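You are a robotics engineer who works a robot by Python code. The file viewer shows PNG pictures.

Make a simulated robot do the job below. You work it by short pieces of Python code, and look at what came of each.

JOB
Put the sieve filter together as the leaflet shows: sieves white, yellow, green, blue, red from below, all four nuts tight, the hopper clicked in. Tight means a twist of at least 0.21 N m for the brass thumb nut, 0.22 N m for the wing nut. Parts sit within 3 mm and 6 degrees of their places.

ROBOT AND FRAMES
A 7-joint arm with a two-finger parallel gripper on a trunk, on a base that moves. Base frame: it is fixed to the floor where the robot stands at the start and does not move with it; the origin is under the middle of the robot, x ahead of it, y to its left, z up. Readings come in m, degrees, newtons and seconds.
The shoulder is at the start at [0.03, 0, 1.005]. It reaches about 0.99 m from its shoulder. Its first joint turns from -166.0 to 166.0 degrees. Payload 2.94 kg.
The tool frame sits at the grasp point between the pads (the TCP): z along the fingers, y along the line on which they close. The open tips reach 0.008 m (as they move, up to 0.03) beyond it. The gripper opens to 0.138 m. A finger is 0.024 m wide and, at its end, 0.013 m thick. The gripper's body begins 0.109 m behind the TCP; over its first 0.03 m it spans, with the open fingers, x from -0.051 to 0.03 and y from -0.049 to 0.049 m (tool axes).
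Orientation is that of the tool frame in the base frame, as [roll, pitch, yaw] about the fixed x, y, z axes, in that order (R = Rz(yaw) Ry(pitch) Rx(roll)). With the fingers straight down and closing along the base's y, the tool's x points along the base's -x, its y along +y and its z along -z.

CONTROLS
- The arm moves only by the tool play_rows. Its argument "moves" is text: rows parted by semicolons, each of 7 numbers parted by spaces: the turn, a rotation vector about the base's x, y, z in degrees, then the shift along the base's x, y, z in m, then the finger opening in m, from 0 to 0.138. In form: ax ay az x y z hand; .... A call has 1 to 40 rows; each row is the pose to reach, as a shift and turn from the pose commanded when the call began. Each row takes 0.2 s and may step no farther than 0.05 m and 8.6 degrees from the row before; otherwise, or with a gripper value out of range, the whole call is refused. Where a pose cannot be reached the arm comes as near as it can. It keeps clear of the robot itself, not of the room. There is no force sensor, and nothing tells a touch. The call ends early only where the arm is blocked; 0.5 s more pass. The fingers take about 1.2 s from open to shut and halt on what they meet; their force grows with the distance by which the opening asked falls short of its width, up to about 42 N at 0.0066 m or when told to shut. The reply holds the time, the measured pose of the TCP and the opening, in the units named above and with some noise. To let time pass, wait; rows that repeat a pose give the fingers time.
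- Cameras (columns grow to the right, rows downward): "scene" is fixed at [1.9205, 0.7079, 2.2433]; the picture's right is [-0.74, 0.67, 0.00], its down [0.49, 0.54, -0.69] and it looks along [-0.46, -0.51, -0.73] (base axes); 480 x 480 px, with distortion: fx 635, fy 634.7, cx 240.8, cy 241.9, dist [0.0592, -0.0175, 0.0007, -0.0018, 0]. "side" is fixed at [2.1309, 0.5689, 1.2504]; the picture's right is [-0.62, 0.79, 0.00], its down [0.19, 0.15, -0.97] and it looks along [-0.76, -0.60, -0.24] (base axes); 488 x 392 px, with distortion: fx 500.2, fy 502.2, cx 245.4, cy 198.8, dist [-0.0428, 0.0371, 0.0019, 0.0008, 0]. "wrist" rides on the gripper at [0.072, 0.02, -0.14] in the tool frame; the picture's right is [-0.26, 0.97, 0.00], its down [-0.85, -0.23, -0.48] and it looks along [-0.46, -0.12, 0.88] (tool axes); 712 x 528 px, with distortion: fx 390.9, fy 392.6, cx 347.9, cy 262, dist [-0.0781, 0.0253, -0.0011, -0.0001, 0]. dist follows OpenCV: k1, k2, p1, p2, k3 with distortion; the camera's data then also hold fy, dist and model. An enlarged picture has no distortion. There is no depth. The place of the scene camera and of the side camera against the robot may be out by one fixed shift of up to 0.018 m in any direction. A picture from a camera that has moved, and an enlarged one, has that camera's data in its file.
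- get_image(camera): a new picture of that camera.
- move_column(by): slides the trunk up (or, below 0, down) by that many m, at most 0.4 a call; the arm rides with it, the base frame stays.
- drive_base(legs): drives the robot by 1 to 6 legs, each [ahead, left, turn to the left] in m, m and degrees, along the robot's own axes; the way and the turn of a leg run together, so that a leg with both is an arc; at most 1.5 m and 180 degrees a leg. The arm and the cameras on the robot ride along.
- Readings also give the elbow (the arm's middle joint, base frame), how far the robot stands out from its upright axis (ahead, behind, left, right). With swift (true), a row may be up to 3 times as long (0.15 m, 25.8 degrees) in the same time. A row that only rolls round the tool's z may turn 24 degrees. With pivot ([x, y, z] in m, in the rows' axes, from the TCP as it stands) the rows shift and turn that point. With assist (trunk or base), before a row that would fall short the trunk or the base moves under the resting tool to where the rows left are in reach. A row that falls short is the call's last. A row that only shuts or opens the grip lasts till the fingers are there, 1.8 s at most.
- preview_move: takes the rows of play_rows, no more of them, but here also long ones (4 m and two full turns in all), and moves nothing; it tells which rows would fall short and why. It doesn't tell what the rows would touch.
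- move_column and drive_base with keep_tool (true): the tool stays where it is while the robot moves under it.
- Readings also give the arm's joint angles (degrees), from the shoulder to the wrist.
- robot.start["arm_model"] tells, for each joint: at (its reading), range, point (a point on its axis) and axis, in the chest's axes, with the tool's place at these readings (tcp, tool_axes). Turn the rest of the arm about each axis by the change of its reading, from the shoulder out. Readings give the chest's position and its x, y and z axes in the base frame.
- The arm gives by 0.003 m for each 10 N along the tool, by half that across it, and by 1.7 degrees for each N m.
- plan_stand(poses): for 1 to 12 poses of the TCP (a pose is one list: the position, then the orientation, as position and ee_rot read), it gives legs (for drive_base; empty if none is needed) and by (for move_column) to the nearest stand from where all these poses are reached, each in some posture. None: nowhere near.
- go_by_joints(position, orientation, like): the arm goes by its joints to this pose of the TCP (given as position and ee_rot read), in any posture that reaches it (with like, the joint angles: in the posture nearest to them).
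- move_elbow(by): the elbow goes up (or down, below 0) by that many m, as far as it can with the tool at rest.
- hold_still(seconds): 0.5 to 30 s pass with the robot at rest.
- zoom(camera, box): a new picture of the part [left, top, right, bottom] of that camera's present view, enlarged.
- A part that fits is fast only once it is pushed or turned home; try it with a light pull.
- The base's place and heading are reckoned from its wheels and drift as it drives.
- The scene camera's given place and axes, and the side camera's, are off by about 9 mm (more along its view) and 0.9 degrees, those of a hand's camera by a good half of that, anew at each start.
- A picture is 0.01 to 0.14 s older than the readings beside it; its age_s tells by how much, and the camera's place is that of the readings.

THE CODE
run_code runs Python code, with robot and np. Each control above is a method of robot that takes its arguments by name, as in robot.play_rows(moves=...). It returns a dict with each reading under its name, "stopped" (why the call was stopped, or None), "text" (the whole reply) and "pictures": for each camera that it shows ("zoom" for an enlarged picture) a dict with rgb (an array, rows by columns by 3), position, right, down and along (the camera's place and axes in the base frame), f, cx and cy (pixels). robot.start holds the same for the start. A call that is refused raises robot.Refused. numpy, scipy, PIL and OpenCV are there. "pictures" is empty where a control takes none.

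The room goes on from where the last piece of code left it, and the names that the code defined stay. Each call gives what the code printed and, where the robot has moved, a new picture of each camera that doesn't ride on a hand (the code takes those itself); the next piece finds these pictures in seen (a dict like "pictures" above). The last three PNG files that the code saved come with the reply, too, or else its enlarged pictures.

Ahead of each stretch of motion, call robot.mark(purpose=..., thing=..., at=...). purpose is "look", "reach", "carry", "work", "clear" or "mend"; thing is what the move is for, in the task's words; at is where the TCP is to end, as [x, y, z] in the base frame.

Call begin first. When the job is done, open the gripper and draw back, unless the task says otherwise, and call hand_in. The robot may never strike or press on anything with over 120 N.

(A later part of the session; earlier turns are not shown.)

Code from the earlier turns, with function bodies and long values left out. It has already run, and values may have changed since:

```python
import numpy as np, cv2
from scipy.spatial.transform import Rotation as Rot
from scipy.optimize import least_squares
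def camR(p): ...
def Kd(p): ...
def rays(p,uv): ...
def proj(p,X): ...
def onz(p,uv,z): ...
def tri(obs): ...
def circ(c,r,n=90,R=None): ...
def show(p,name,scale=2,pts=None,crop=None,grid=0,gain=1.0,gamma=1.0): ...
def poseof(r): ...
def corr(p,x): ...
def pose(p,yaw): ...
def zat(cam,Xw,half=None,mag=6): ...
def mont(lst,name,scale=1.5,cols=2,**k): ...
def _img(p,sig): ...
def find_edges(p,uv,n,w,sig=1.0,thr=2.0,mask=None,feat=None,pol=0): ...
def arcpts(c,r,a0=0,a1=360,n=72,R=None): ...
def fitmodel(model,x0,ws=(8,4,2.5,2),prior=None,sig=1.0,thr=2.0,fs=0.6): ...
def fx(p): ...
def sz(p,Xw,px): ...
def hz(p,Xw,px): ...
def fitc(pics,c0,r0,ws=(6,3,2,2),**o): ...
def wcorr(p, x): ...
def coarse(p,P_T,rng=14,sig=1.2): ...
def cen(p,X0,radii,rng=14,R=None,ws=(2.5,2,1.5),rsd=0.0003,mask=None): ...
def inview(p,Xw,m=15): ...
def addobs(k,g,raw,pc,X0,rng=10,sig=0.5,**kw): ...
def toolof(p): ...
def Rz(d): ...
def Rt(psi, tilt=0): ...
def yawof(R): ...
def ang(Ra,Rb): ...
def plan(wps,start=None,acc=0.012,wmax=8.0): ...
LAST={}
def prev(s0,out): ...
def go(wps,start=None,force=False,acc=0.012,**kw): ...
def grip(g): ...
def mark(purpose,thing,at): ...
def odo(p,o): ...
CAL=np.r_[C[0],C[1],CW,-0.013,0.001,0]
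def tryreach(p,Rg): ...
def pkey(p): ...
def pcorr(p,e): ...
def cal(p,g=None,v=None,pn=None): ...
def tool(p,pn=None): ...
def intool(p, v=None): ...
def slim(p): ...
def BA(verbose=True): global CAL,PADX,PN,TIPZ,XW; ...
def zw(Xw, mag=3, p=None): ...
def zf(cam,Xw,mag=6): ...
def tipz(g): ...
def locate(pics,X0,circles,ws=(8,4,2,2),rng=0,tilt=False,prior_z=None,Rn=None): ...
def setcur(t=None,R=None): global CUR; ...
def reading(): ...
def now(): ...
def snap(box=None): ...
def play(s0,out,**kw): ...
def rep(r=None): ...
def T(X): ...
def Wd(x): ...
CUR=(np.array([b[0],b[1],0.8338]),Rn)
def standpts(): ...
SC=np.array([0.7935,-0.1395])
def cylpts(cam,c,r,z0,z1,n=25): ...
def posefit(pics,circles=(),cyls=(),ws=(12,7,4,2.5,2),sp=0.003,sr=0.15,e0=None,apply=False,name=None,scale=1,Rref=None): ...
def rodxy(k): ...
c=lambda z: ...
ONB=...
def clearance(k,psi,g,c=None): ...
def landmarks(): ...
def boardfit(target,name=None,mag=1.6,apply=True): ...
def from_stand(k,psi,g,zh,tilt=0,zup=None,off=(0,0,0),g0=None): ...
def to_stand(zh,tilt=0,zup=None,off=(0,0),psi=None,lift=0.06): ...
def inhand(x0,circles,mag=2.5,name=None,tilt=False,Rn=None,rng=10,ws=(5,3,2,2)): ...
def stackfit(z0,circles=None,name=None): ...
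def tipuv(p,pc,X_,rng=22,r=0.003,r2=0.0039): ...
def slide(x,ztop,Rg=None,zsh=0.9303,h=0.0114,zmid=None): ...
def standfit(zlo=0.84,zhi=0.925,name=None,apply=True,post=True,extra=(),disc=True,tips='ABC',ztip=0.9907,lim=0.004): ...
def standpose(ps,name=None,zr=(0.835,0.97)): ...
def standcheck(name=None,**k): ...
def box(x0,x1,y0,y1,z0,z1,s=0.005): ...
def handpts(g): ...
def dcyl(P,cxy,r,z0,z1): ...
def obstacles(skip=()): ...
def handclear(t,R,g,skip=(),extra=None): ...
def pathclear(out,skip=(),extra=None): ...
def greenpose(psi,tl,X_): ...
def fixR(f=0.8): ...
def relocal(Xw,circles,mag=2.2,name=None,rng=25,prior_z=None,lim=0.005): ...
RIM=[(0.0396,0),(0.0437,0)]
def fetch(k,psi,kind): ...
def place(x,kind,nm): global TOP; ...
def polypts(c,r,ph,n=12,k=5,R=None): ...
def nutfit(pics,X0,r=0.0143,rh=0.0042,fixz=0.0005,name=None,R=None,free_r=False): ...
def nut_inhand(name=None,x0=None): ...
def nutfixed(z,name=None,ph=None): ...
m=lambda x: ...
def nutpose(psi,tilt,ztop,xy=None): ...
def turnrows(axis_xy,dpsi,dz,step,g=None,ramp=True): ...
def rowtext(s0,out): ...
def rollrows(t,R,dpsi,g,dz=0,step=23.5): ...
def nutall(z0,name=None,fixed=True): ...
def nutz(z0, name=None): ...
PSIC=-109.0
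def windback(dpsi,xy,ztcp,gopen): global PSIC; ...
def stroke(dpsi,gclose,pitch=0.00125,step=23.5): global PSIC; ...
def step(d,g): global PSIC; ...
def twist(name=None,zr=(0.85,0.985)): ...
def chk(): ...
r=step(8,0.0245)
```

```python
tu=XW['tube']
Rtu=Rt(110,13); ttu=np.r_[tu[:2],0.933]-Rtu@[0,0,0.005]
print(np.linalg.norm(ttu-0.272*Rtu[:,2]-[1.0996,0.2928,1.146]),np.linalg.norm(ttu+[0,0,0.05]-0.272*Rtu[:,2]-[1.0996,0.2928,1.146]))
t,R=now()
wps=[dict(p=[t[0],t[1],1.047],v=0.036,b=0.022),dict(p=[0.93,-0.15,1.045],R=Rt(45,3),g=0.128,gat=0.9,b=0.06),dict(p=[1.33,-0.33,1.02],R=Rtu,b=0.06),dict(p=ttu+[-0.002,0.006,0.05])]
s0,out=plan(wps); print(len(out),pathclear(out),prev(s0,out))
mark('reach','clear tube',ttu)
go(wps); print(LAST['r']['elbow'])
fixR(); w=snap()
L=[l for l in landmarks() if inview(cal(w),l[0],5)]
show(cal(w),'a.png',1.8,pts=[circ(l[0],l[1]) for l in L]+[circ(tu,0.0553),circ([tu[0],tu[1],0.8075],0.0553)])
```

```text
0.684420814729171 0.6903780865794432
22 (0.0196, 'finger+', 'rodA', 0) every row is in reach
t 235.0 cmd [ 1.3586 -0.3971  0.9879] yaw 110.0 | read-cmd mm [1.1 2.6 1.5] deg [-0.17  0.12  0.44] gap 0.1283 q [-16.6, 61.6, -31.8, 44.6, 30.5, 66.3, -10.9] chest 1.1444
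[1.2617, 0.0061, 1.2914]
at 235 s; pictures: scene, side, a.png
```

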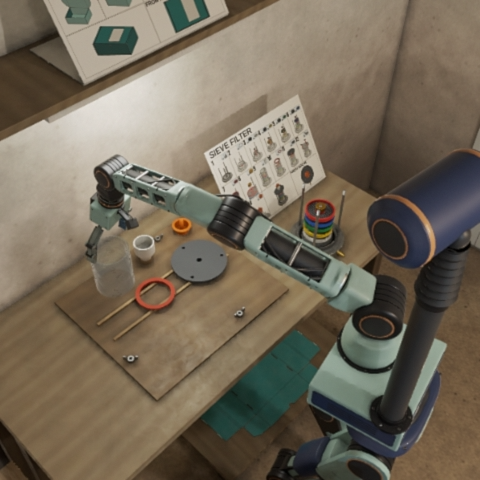

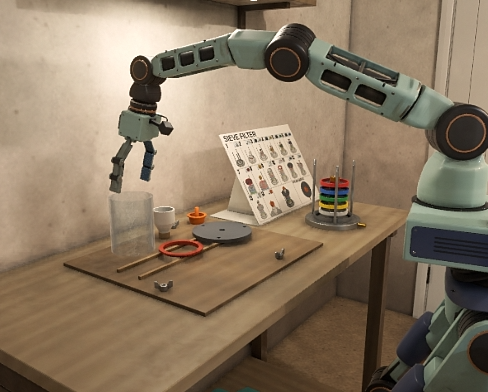

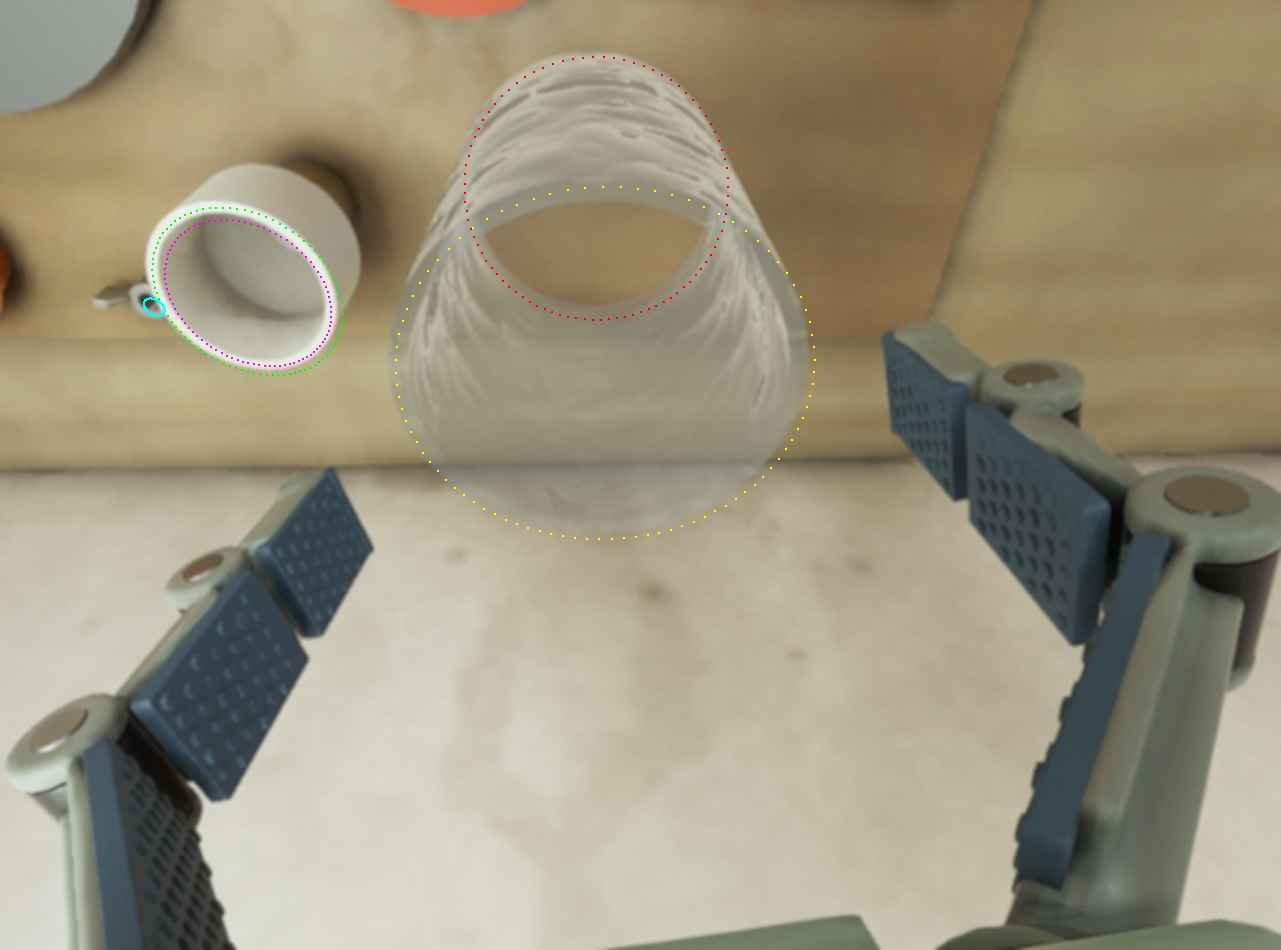

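```python
p=zw(tu+[0,0,-0.03],1.7,w)
res=posefit([p,w],circles=[(tu,0.0553),([tu[0],tu[1],0.8075],0.0553,40,170),(XW['hop'],0.0265),(XW['hop'],0.0303),(XW['redring'],0.0556),(XW['lid'],0.0832)],cyls=[(tu,0.0553,0.83,0.93)],ws=(7,4,2.5,2),sr=0.1,sp=0.002,name='a.png',apply=True)
assert np.abs(res[0]-(ttu+[-0.002,0.006,0.05])).max()<0.004
go([dict(p=ttu+[0,0,0.03],R=Rtu,v=0.015,b=0.005),dict(p=ttu,v=0.012)])
grip(0.105)
def tubefit(x0,Rn,name=None):
    # in the tool frame: top centre, axis tilt
    p=zw(Wd(x0+Rn@[0,0,-0.03]),1.35); q=intool(p)
    def m(x):
        R=Rot.from_rotvec([x[3],x[4],0]).as_matrix()@Rn
        qq=dict(q); qq['position']=R.T@(q['position']-x[:3]); qq['right'],qq['down'],qq['along']=(R.T@camR(q)).T
        az=np.degrees(np.arctan2(qq['position'][1],qq['position'][0]))
        return [(qq,*arcpts([0,0,0],0.0553,n=120)),(qq,*arcpts([0,0,-0.1405],0.0553,az-40,az+40,n=50)),(qq,*arcpts([0,0,-0.1405],0.0503,az+140,az+220,n=40))]
    _img(q,1.0)
    x,i=fitmodel(m,np.r_[x0,0,0],(7,4,2.5,2),prior=lambda x:x[3:]/0.02)
    R=Rot.from_rotvec([x[3],x[4],0]).as_matrix()@Rn
    print('tube top in hand',np.round(x[:3]*1e3,2),'tilt',np.round(np.degrees(x[3:]),2),i['n'],round(i['inl'],2))
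    if name: its=m(x); show(its[0][0],name,1.5,pts=[it[1] for it in its])
    return x[:3],R
Rn_t=Rtu.T.copy()
xt3,Rn3=tubefit(T(tu),Rn_t,'b.png')
```

```text
posefit mm [ 1.83 -1.73  0.75] deg [-0.04 -0.05  0.05] n 728 inl 0.94
t 236.4 cmd [ 1.3606 -0.4031  0.9379] yaw 110.0 | read-cmd mm [-2.5  2.6  0.4] deg [-0.06  0.09 -0.11] gap 0.1283 q [-16.9, 65.9, -33.1, 45.2, 33.7, 62.5, -11.9] chest 1.1429
t 237.5 cmd [ 1.3606 -0.4031  0.9379] yaw 110.0 | read-cmd mm [-2.2  2.5  0.7] deg [-0.07  0.03 -0.1 ] gap 0.1098 q [-16.9, 65.9, -33.1, 45.2, 33.7, 62.5, -11.9] chest 1.1429
tube top in hand [-2.73  0.18 -9.68] tilt [0.07 0.15] 161 0.93
at 238 s; pictures: scene, side, a.png, b.png
```

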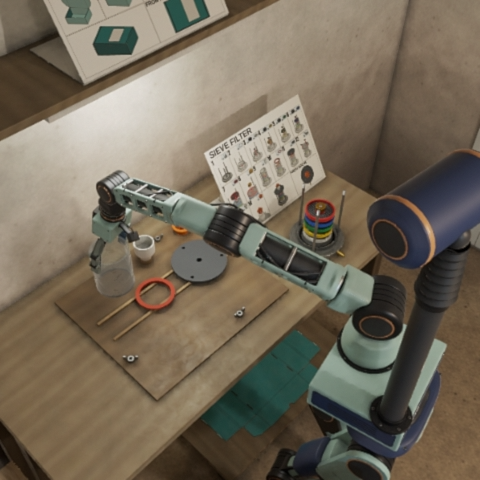

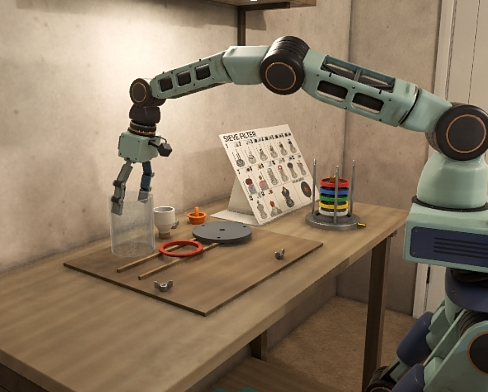

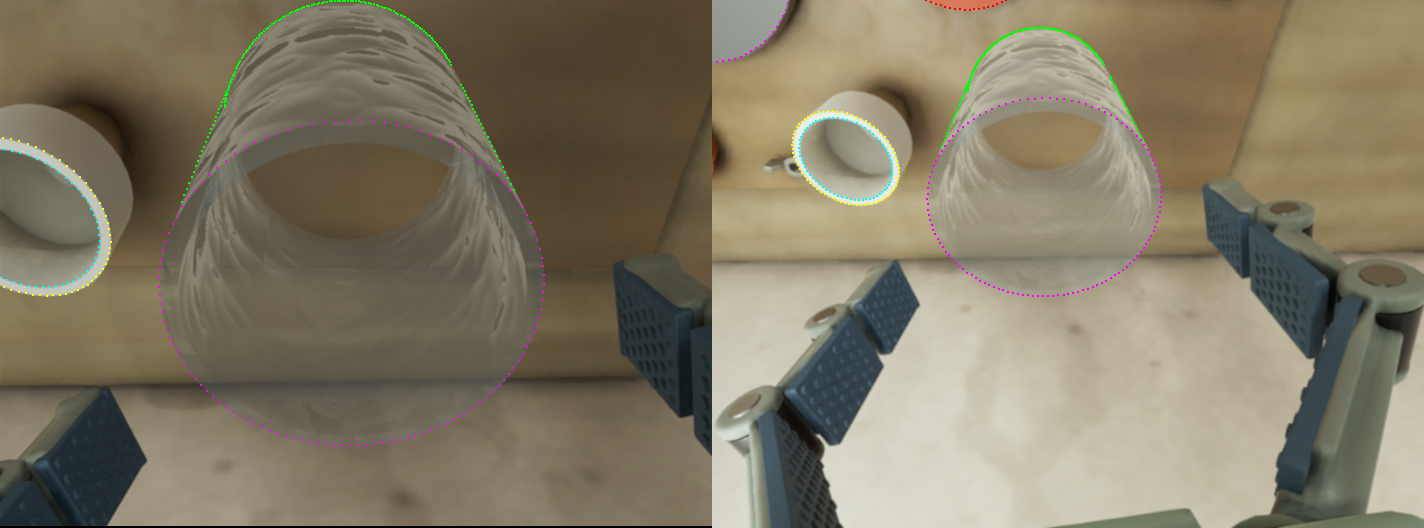

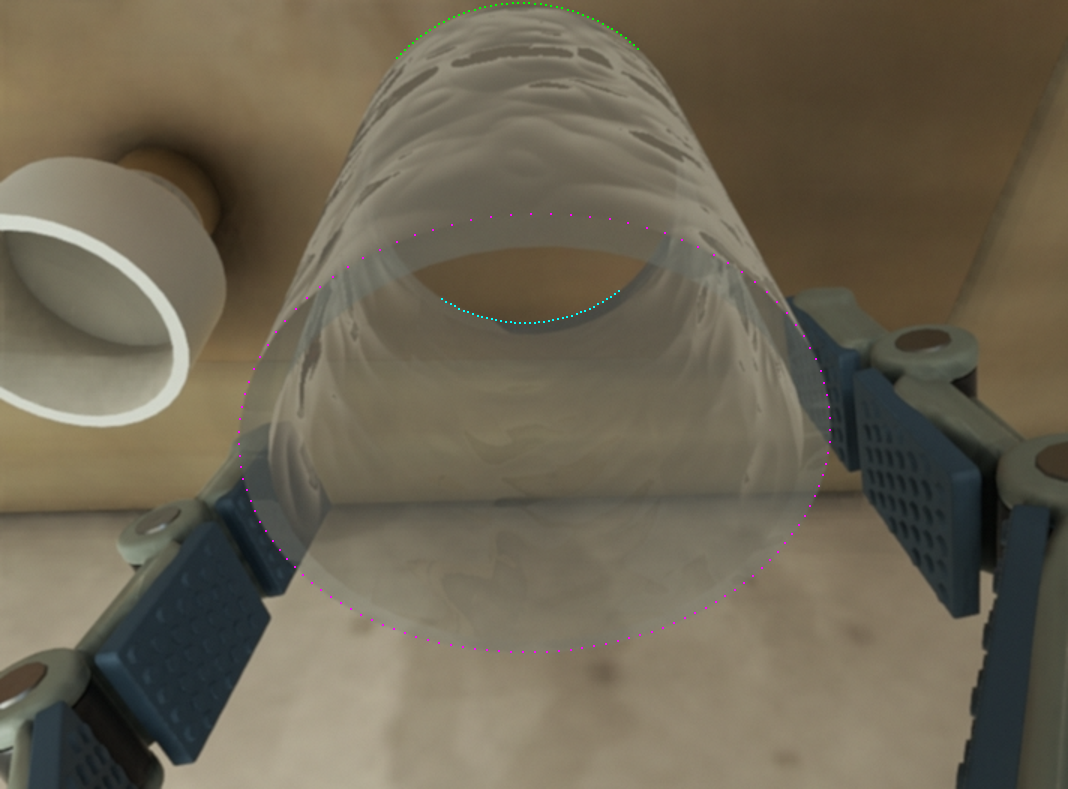

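```python
ONB.discard('tube')
Rs=Rt(33.9,13); o=Rs@xt3; H=0.1405
t,R=now()
hov=np.r_[SC+[0.0015,-0.001],0.955+H]-o
wps=[dict(p=t+[-0.002,0.006,0.045],v=0.025,b=0.03),dict(p=[1.29,-0.22,1.07],R=Rt(100,13),v=0.036,b=0.1),dict(p=[0.97,-0.14,1.15],R=Rt(48,13),v=0.038,b=0.07),dict(p=[hov[0],hov[1],1.15],R=Rs,v=0.032,b=0.015),dict(p=hov,v=0.018)]
s0,out=plan(wps,acc=0.008)
def tubeclear(out):
    best=(9,)
    for j,(a,b,_) in enumerate(out):
        top=a+b@xt3; P=np.vstack([circ(top-[0,0,h],0.0553,48) for h in np.linspace(0,H,15)])
        for k,ob in obstacles().items():
            d=dcyl(P,np.array(ob[0]),*ob[1:]).min()
            if d<best[0]: best=(round(float(d),4),k,j)
    return best
print(len(out),pathclear(out),tubeclear(out),prev(s0,out))
mark('carry','clear tube',np.r_[SC,0.961]-o)
go(wps,acc=0.008); print(LAST['r']['elbow'])
xt4,Rn4=tubefit(xt3,Rn3,'b.png')
mont([show(zf('side',c(0.97),4),None,1.5),show(zf('scene',c(0.97),4),None,1.5)],'c.png')
```

```text
28 (0.0398, 'finger-', 'hop', 0) (0.0094, 'rodA', 27) every row is in reach
t 243.5 cmd [ 0.7953 -0.1401  1.0855] yaw 33.9 | read-cmd mm [-2.4  2.6  0.8] deg [ 0.19 -0.08  0.03] gap 0.1098 q [2.4, 29.8, -61.9, 98.4, 27.7, 56.2, 0.3] chest 1.143
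[1.1162, 0.098, 1.45]
tube top in hand [-2.69  0.2  -9.77] tilt [0.03 0.01] 184 0.93
at 243 s; pictures: scene, side, b.png, c.png
```

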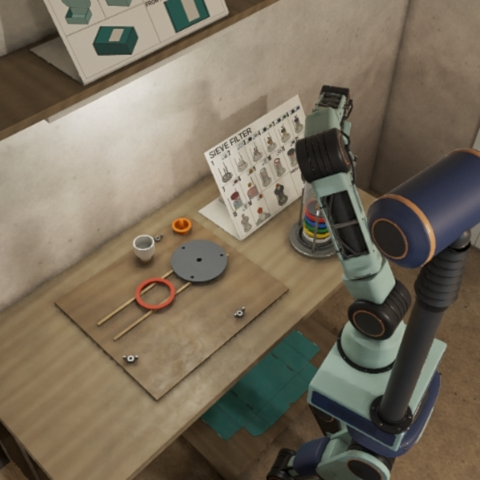

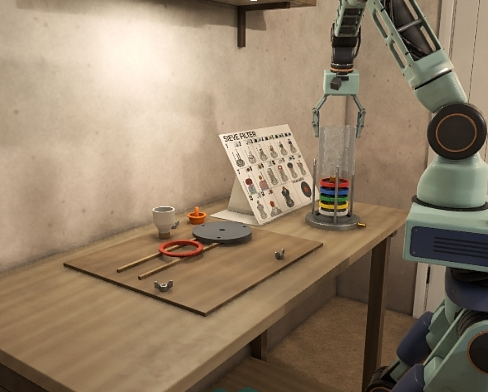

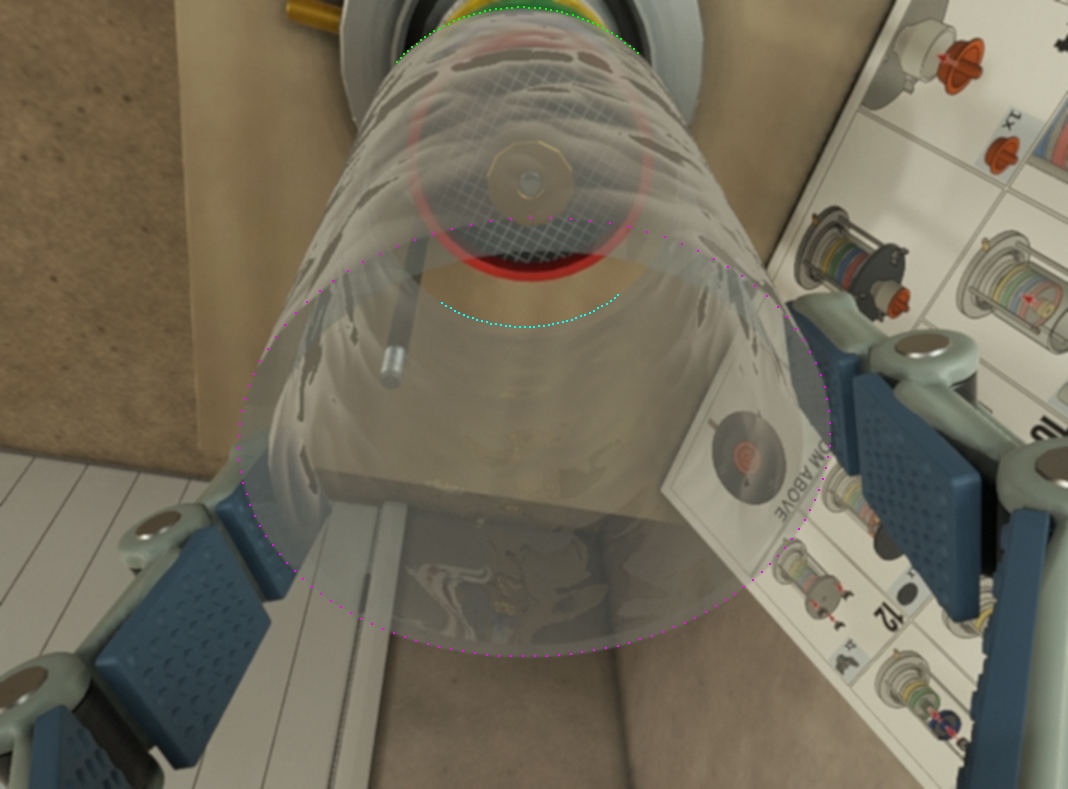

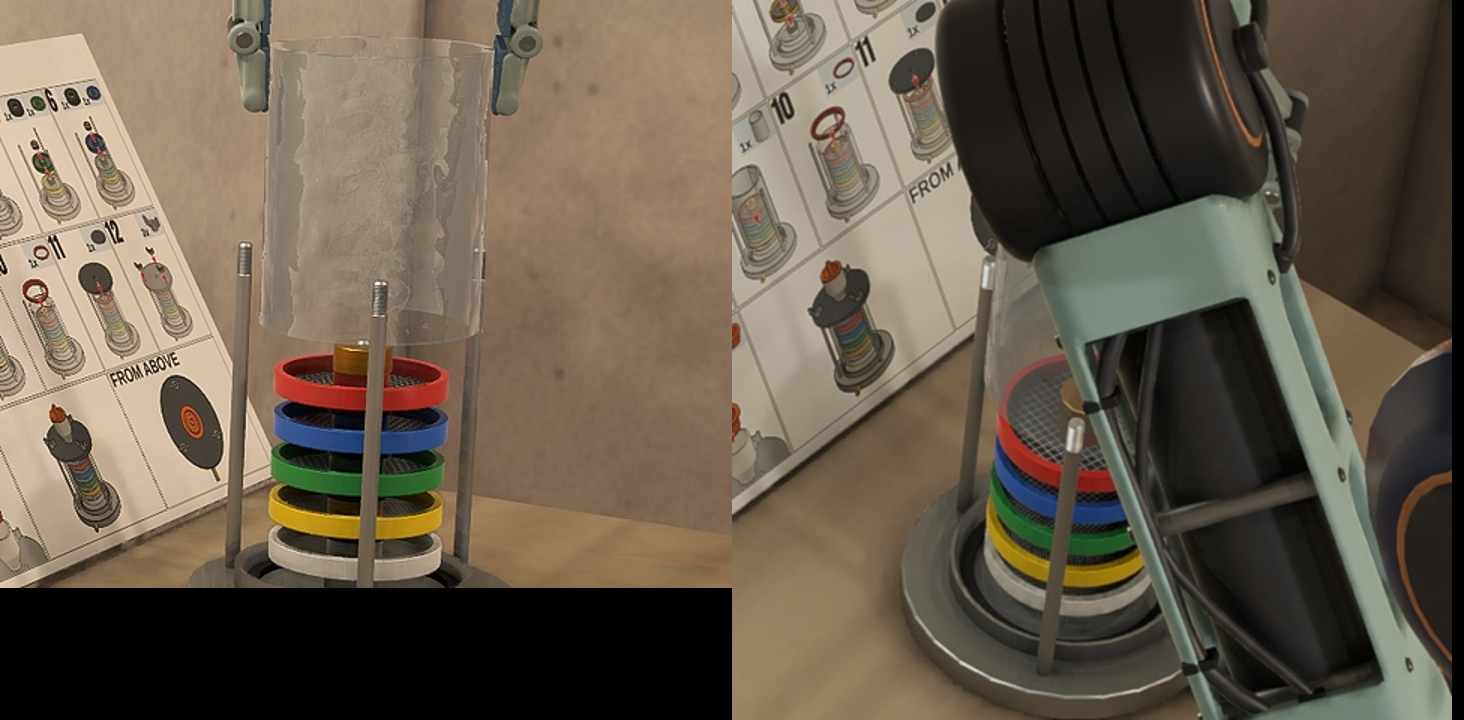

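```python
def tubepose(name=None,arc=(-30,100)):
    w=snap(); p=zw(c(0.90),2,w); Rr=reading()[1]
    res=posefit([p,w],circles=[(c(0.8163),0.0844),(c(0.8285),0.0603,*arc),(c(0.9313),0.040,150,280),(c(0.9313),0.0442,150,280),(c(0.9478),0.003),(np.r_[rodxy('B'),0.9907],0.003)],cyls=[(rodxy(k),0.00395,0.90,0.975) for k in 'AB'],ws=(7,4,2.5,2),sr=0.08,sp=0.002,Rref=Rr,name=name)
    top=res[0]+res[1]@xt4; bot=top+res[1]@Rn4@[0,0,-H]
    print('wrist: top off',np.round((top[:2]-SC)*1e3,2),'bottom off',np.round((bot[:2]-SC)*1e3,2),'z',round(bot[2],4))
    ps=cal(zf('side',c(bot[2]+0.06),4)); d=c(0)[:2]-ps['position'][:2]; d/=np.linalg.norm(d); lat=np.array([d[1],-d[0]])
    def m(x):
        P,Tn=cylpts(ps['position'],SC,0.0553,bot[2]+0.005,bot[2]+0.10,40); P=P.copy(); P[:,:2]+=np.outer(x[0]+x[1]*(P[:,2]-bot[2]),lat)
        return [(ps,P,Tn)]
    x,i=fitmodel(m,[(bot[:2]-SC)@lat,0],(4,3,2))
    m2=lambda x:[(ps,*arcpts(np.r_[SC+lat*x[0],x[1]],0.0442,n=80))]; x2,i2=fitmodel(m2,[0,0.9313],(3,2))
    print('side: lateral bottom %.2f lean %.2f deg (inl %.2f); wrist says %.2f; red rim lateral %.2f'%(x[0]*1e3,np.degrees(x[1]),i['inl'],(bot[:2]-SC)@lat*1e3,x2[0]*1e3),lat)
    return res
res=tubepose('a.png')
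```

```text
posefit mm [-2.77  4.02  3.02] deg [-0.2  -0.55  0.78] n 822 inl 0.85
wrist: top off [-1.3   3.07] bottom off [0.22 3.01] z 0.9581
side: lateral bottom 2.59 lean -0.57 deg (inl 0.82); wrist says 2.54; red rim lateral 0.05 [-0.4752  0.8799]
at 243 s; pictures: a.png
```

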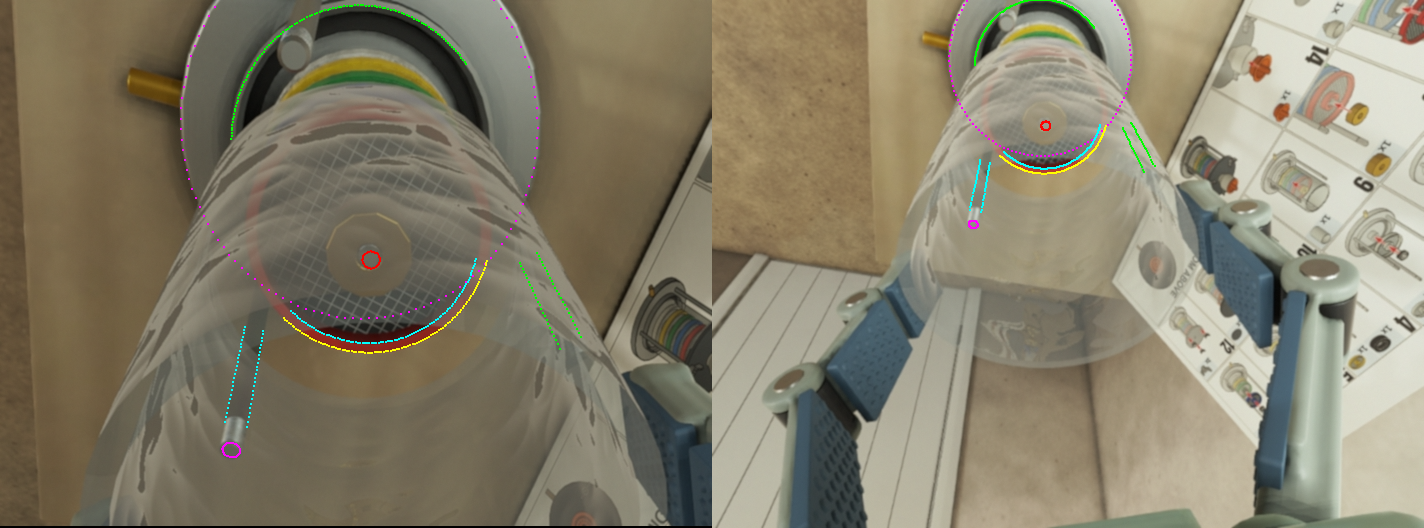

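```python
def pnp(obs,sr=0.12,sp=0.002,sz=0.0012):
    # obs: (pic, uv, X, sigma)
    tr,Rr=reading(); rr=np.radians(ang(CUR[1],Rr))
    f=lambda e:np.r_[np.concatenate([(proj(wcorr(pcorr(q,e),CAL[12:18]),X_)[0]-u)/sg for q,u,X_,sg in obs]),e[:3]/[sp,sp,sz],(e[3:]-rr)/np.radians(sr)]
    s=least_squares(f,np.r_[0,0,0,rr]); e=s.x
    print('pnp mm',np.round(e[:3]*1e3,2),'deg',np.round(np.degrees(e[3:]),2),'res',np.round(s.fun[:2*len(obs)],1))
    return toolof(pcorr(obs[0][0],e)),e
e0=np.array([-0.002,0.003,0.001,0.003,0,0]); ob=[]; ims=[]
for X_ in (c(0.9478),np.r_[rodxy('B'),0.9907],np.r_[rodxy('C'),0.9907]):
    q=zw(X_,6); pc=wcorr(pcorr(q,e0),CAL[12:18]); u,i=tipuv(q,pc,X_,rng=25); ob.append((q,u,X_,1.5)); ims.append(show(q,None,2,pts=[u[None]],crop=[u[0]-100,u[1]-100,u[0]+100,u[1]+100])); print(i['inl'],i['n'])
mont(ims,'a.png',cols=3)
res,e=pnp(ob)
top=res[0]+res[1]@xt4; bot=top+res[1]@Rn4@[0,0,-H]; print('top off',np.round((top[:2]-SC)*1e3,2),'bottom off',np.round((bot[:2]-SC)*1e3,2),'lat',(bot[:2]-SC)@[-0.4752,0.88]*1e3,bot[2])
```

```text
1.0 35
0.9 50
1.0 56
pnp mm [-2.38  2.08  0.7 ] deg [ 0.18 -0.02 -0.12] res [-0.   0.8 -0.7 -0.4  0.4 -0.2]
top off [-0.82  1.07] bottom off [-0.57  1.93] lat 1.9679961267664798 0.955775080151581
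at 243 s; pictures: a.png
```

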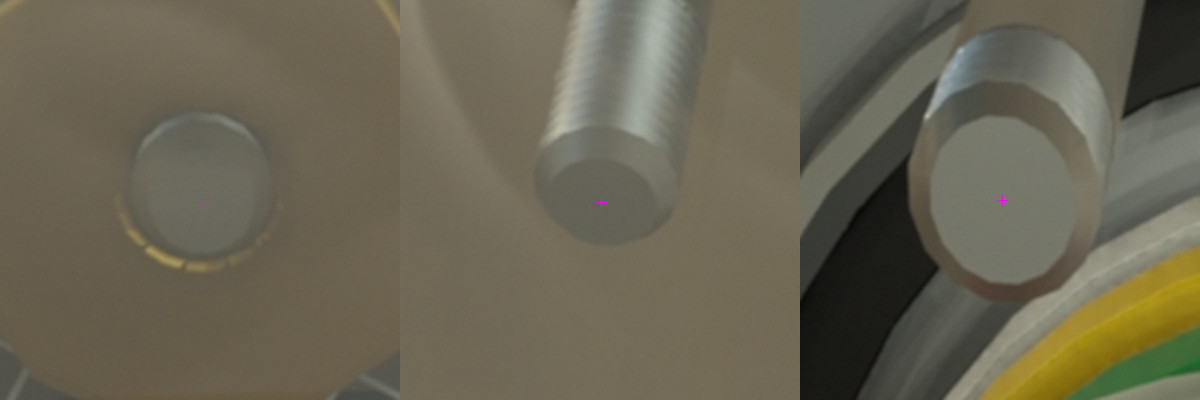

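```python
setcur(res[0]+np.r_[0.0003*np.array([-0.475,0.88]),0],res[1])
def align(R,ax):
    # least rotation that makes the tool-frame axis ax point up
    v=R@ax; k=np.cross(v,[0,0,1]); s=np.linalg.norm(k)
    return Rot.from_rotvec(k/max(s,1e-12)*np.arcsin(s)).as_matrix()@R
Rg=align(CUR[1],Rn4[:,2]); o=Rg@xt4
Pt=lambda zb:np.r_[SC,zb+H]-o
go([dict(p=Pt(0.945),R=Rg,v=0.008,b=0.003),dict(p=Pt(0.835),v=0.022)],acc=0.008)
xt4,Rn4=tubefit(xt4,Rn4,None)
ob=[]
for X_ in (c(0.9478),np.r_[rodxy('A'),0.9907],np.r_[rodxy('B'),0.9907],np.r_[rodxy('C'),0.9907]):
    if not inview(cal(snap()),X_): continue
    q=zw(X_,4); u,i=tipuv(q,cal(q),X_,rng=20); print(X_,i['inl'],i['n'])
    if i['inl']>0.75 and i['n']>25: ob.append((q,u,X_,1.5))
res,e=pnp(ob)
top=res[0]+res[1]@xt4; bot=top+res[1]@Rn4@[0,0,-H]; print('top off',np.round((top[:2]-SC)*1e3,2),'bottom off',np.round((bot[:2]-SC)*1e3,2),bot[2])
pts=[circ(bot,0.0553)]
mont([show(cal(zf('side',c(0.86),6)),None,1.5,pts=pts),show(cal(zf('scene',c(0.84),6)),None,1.5,pts=pts)],'c.png'); show(snap(),'a.png',1.5)
```

```text
t 245.7 cmd [ 0.7937 -0.1391  0.9654] yaw 33.8 | read-cmd mm [-0.1  0.5 -0.5] deg [0.12 0.2  0.05] gap 0.1098 q [8.9, 37.9, -51.8, 106.8, 38.8, 40.6, -7.4] chest 1.143
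tube top in hand [-2.73  0.18 -9.82] tilt [-0.07  0.01] 159 0.84
[ 0.7935 -0.1395  0.9478] 0.9310344827586207 58
[ 0.798  -0.2089  0.9907] 0.9814814814814815 54
[ 0.7312 -0.1087  0.9907] 0.9821428571428571 56
[ 0.8513 -0.1009  0.9907] 1.0 58
pnp mm [ 0.34 -0.12 -0.8 ] deg [ 0.04  0.2  -0.05] res [ 0.2  0.7 -0.1  0.2 -0.3 -0.6  0.1 -0.2]
top off [ 0.34 -0.13] bottom off [-0.06 -0.16] 0.8342566460551375
at 246 s; pictures: scene, side, c.png, a.png
```

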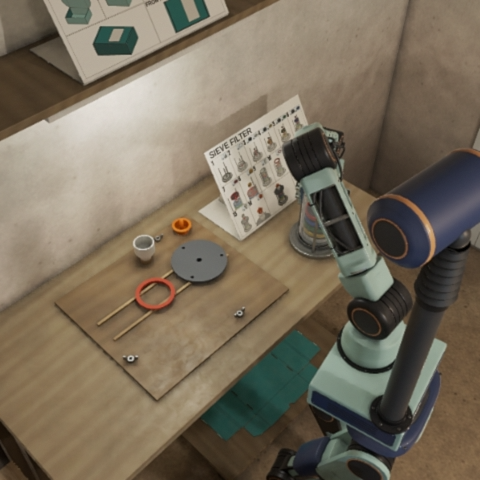

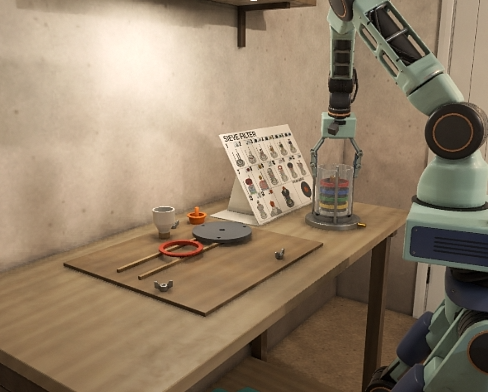

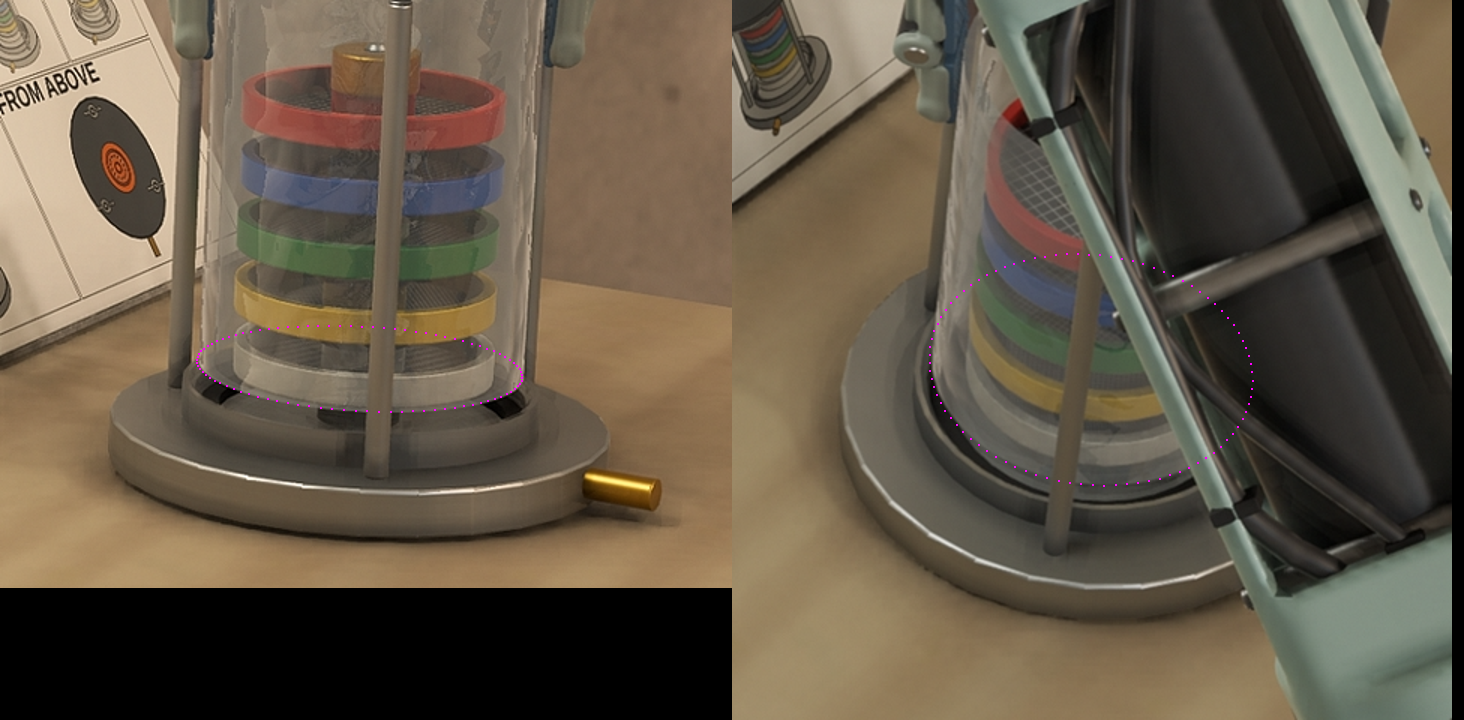

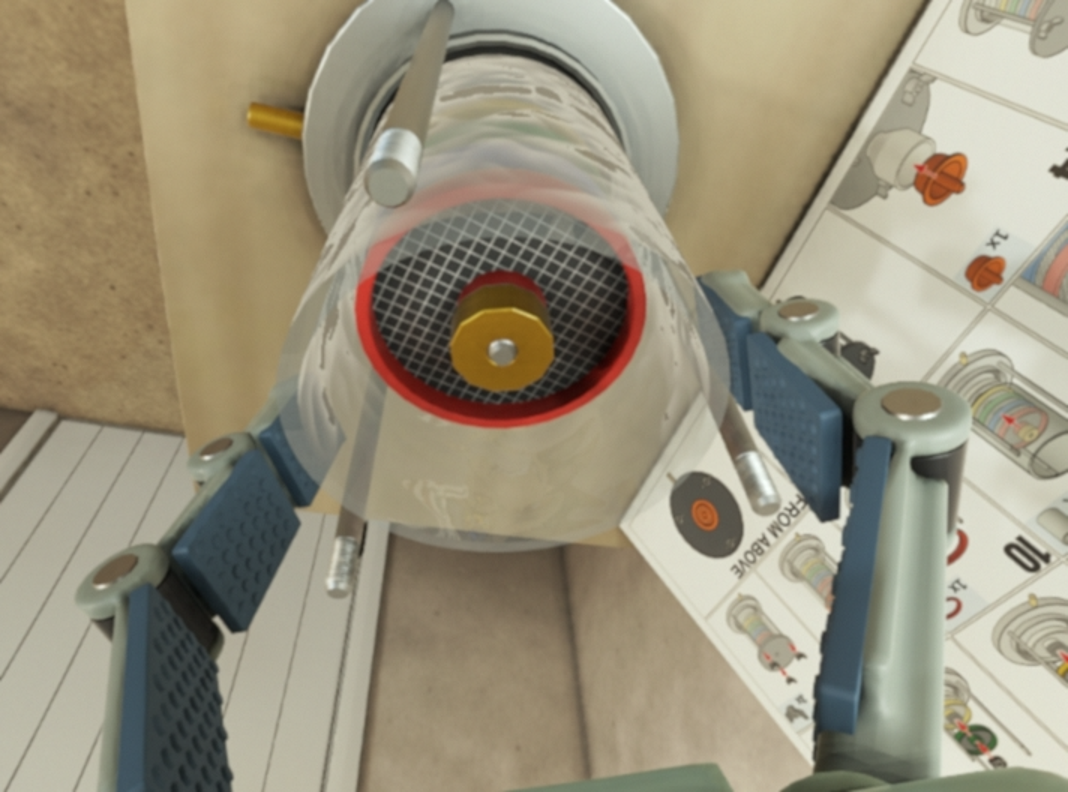

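```python
go([dict(p=CUR[0]+[0,0,-0.0152],v=0.005)])
def tipsnow(which='MABC'):
    ob=[]; w=cal(snap())
    for k in which:
        X_=c(0.9478) if k=='M' else np.r_[rodxy(k),0.9907]
        if not inview(w,X_): continue
        q=zw(X_,4); u,i=tipuv(q,cal(q),X_,rng=24)
        if i['inl']>0.75 and i['n']>25: ob.append((q,u,X_,1.5))
    return pnp(ob,sz=0.003)
res,e=tipsnow(); xt5,Rn5=tubefit(xt4,Rn4,None)
top=res[0]+res[1]@xt5; print('top',top,'bottom z',top[2]-H)
assert abs(top[2]-H-0.8203)<0.002
mark('clear','clear tube',CUR[0])
grip(0.124)
res,e=tipsnow(); xt5,Rn5=tubefit(xt4,Rn4,'a.png'); top=res[0]+res[1]@xt5; print('top',top,(top[:2]-SC)*1e3,res[1]@Rn5[:,2])
show(zf('side',c(0.9),4),'c.png',1.8)
setcur(res[0],res[1])
print([(psi,clearance('redring',psi,0.126)) for psi in range(130,230,10)])
```

```text
t 246.9 cmd [ 0.7937 -0.1391  0.9502] yaw 33.8 | read-cmd mm [0.3 0.  1.2] deg [-0.06  0.16  0.04] gap 0.1098 q [10.2, 39.0, -50.0, 107.2, 40.2, 38.8, -8.4] chest 1.1431
pnp mm [-0.18 -0.82  0.22] deg [-0.1   0.23 -0.06] res [-0.1  1.2 -0.  -0.1 -0.3 -0.4  0.2 -0.4]
tube top in hand [-2.87  0.2  -9.75] tilt [0.08 0.27] 158 0.9
top [ 0.7932 -0.1404  0.9605] bottom z 0.8200429827745885
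t 247.7 cmd [ 0.7937 -0.1391  0.9502] yaw 33.8 | read-cmd mm [ 0.3  1.  -1.3] deg [-0.    0.17  0.06] gap 0.1243 q [10.2, 39.0, -49.8, 107.6, 40.3, 38.4, -8.6] chest 1.143
pnp mm [ 0.61  0.27 -1.91] deg [-0.07  0.14  0.  ] res [ 0.3  0.8  0.3 -0.1 -0.6 -0.7]
tube top in hand [ -3.48   0.83 -12.1 ] tilt [ 0.16 -0.27] 148 0.86
top [ 0.7943 -0.1399  0.9608] [ 0.7878 -0.3708] [0.0071 0.0024 1.    ]
[(130, (np.float64(0.0237), 'lid')), (140, (np.float64(0.0342), 'lid')), (150, (np.float64(0.0357), 'hop')), (160, (np.float64(0.0355), 'hop')), (170, (np.float64(0.0355), 'hop')), (180, (np.float64(0.0406), 'hop')), (190, (np.float64(0.0495), 'hop')), (200, (np.float64(0.0609), 'hop')), (210, (np.float64(0.059), 'lid')), (220, (np.float64(0.0458), 'lid'))]
at 248 s; pictures: scene, side, a.png, c.png
```

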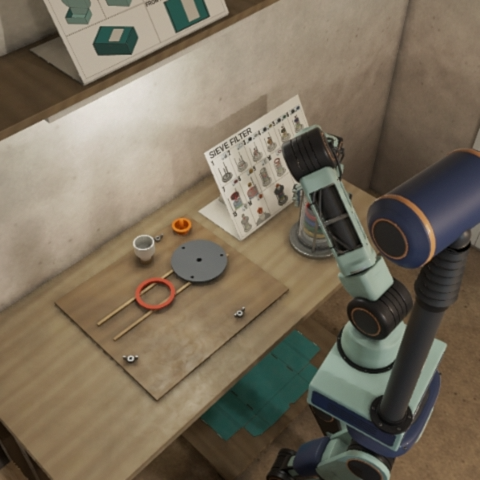

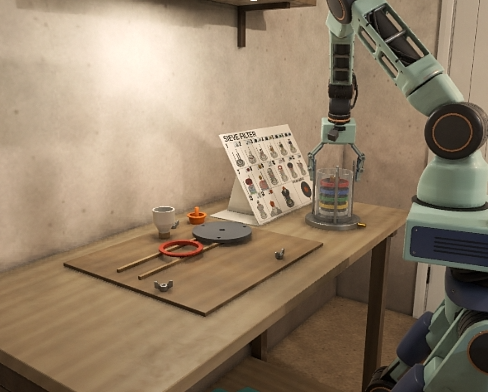

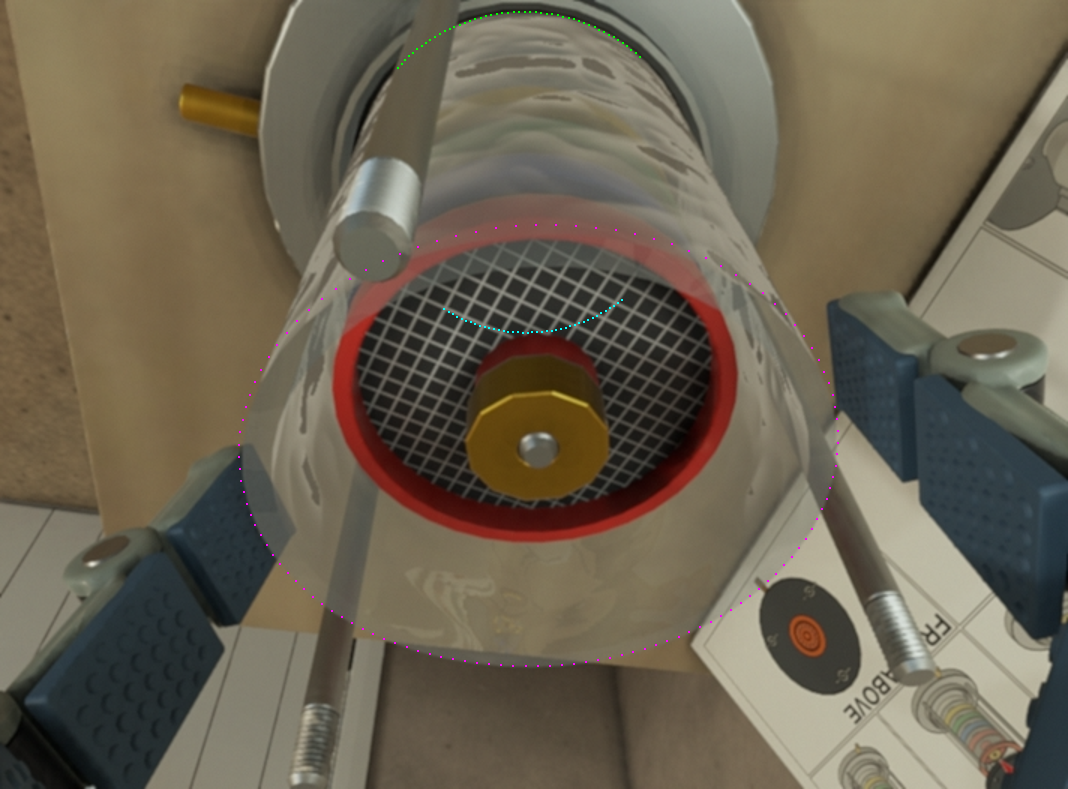

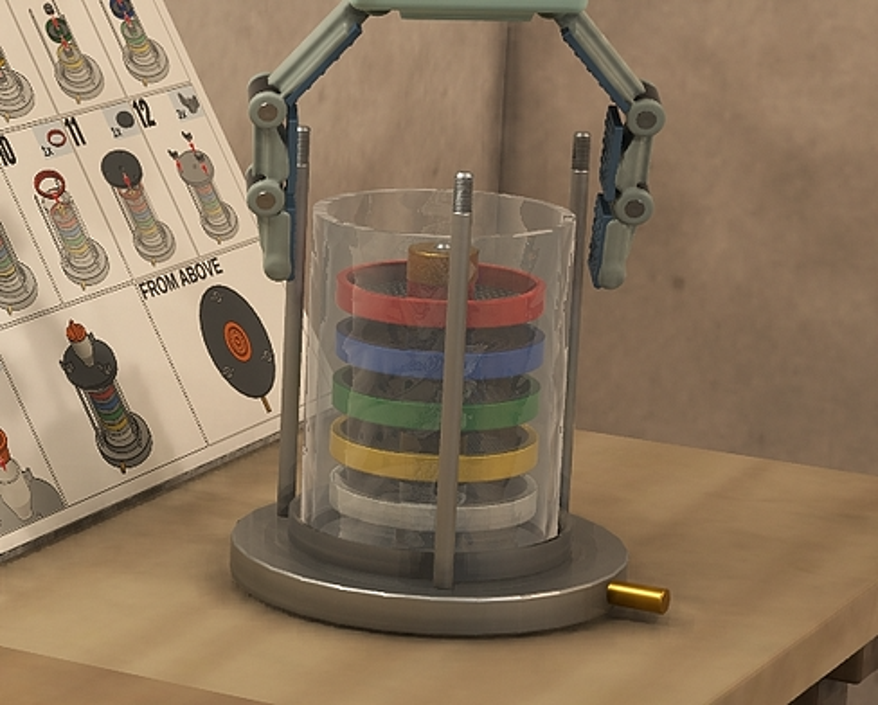

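```python
rr=XW['redring']; zg=0.8207+0.0195
t,R=now()
wps=[dict(p=[t[0]+0.002,t[1]+0.001,1.04],v=0.034,b=0.02),dict(p=[0.93,-0.15,1.035],R=Rt(55,8),g=0.128,gat=0.9,b=0.06),dict(p=[rr[0]-0.025,rr[1]+0.012,0.95],R=Rt(135),b=0.06),dict(p=[rr[0],rr[1],zg+0.055])]
s0,out=plan(wps); print(len(out),pathclear(out),prev(s0,out))
mark('reach','red seal',[rr[0],rr[1],zg])
go(wps)
t0=CUR[0].copy(); xr=boardfit('redring','a.png',mag=1.5)
assert np.abs(CUR[0]-t0).max()<0.005
go([dict(p=[xr[0],xr[1],zg+0.02],R=Rt(135),v=0.025,b=0.008),dict(p=[xr[0],xr[1],zg],v=0.012)])
grip(0.107)
RRC=[(0.0447,0),(0.0557,0)]
x=inhand([0,0,0.0143],RRC,1.6,'b.png',tilt=True)
show(zf('side',rr,6),'c.png',1.5)
```

```text
21 (0.017, 'finger-', 'rodB', 0) every row is in reach
t 252.4 cmd [ 1.3063 -0.2842  0.8952] yaw 135.0 | read-cmd mm [0.2 0.5 1.8] deg [ 0.32 -0.14  0.12] gap 0.1276 q [-17.0, 54.3, -22.8, 72.2, 22.1, 57.9, -38.3] chest 1.1428
posefit mm [ 1.6  -2.81  0.05] deg [ 0.22 -0.34  0.14] n 720 inl 0.97
redring at [ 1.3064 -0.2842  0.8259] moved mm [ 0.07 -0.01  0.  ] [0.0446 0.0556] 1.0
t 253.9 cmd [ 1.3064 -0.2842  0.8402] yaw 135.0 | read-cmd mm [-0.4  3.7  2.4] deg [-0.19  0.16  0.03] gap 0.1276 q [-17.4, 59.0, -22.9, 73.5, 24.6, 52.3, -39.9] chest 1.1429
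t 255.2 cmd [ 1.3064 -0.2842  0.8402] yaw 135.0 | read-cmd mm [-0.5  3.7  2.4] deg [-0.24  0.19  0.02] gap 0.1097 q [-17.5, 58.9, -22.9, 73.5, 24.6, 52.2, -39.8] chest 1.1429
in hand mm [-0.57  0.03 14.92] [-0.43 -0.18] n 139 inl 0.99
at 255 s; pictures: scene, side, a.png, b.png, c.png
```

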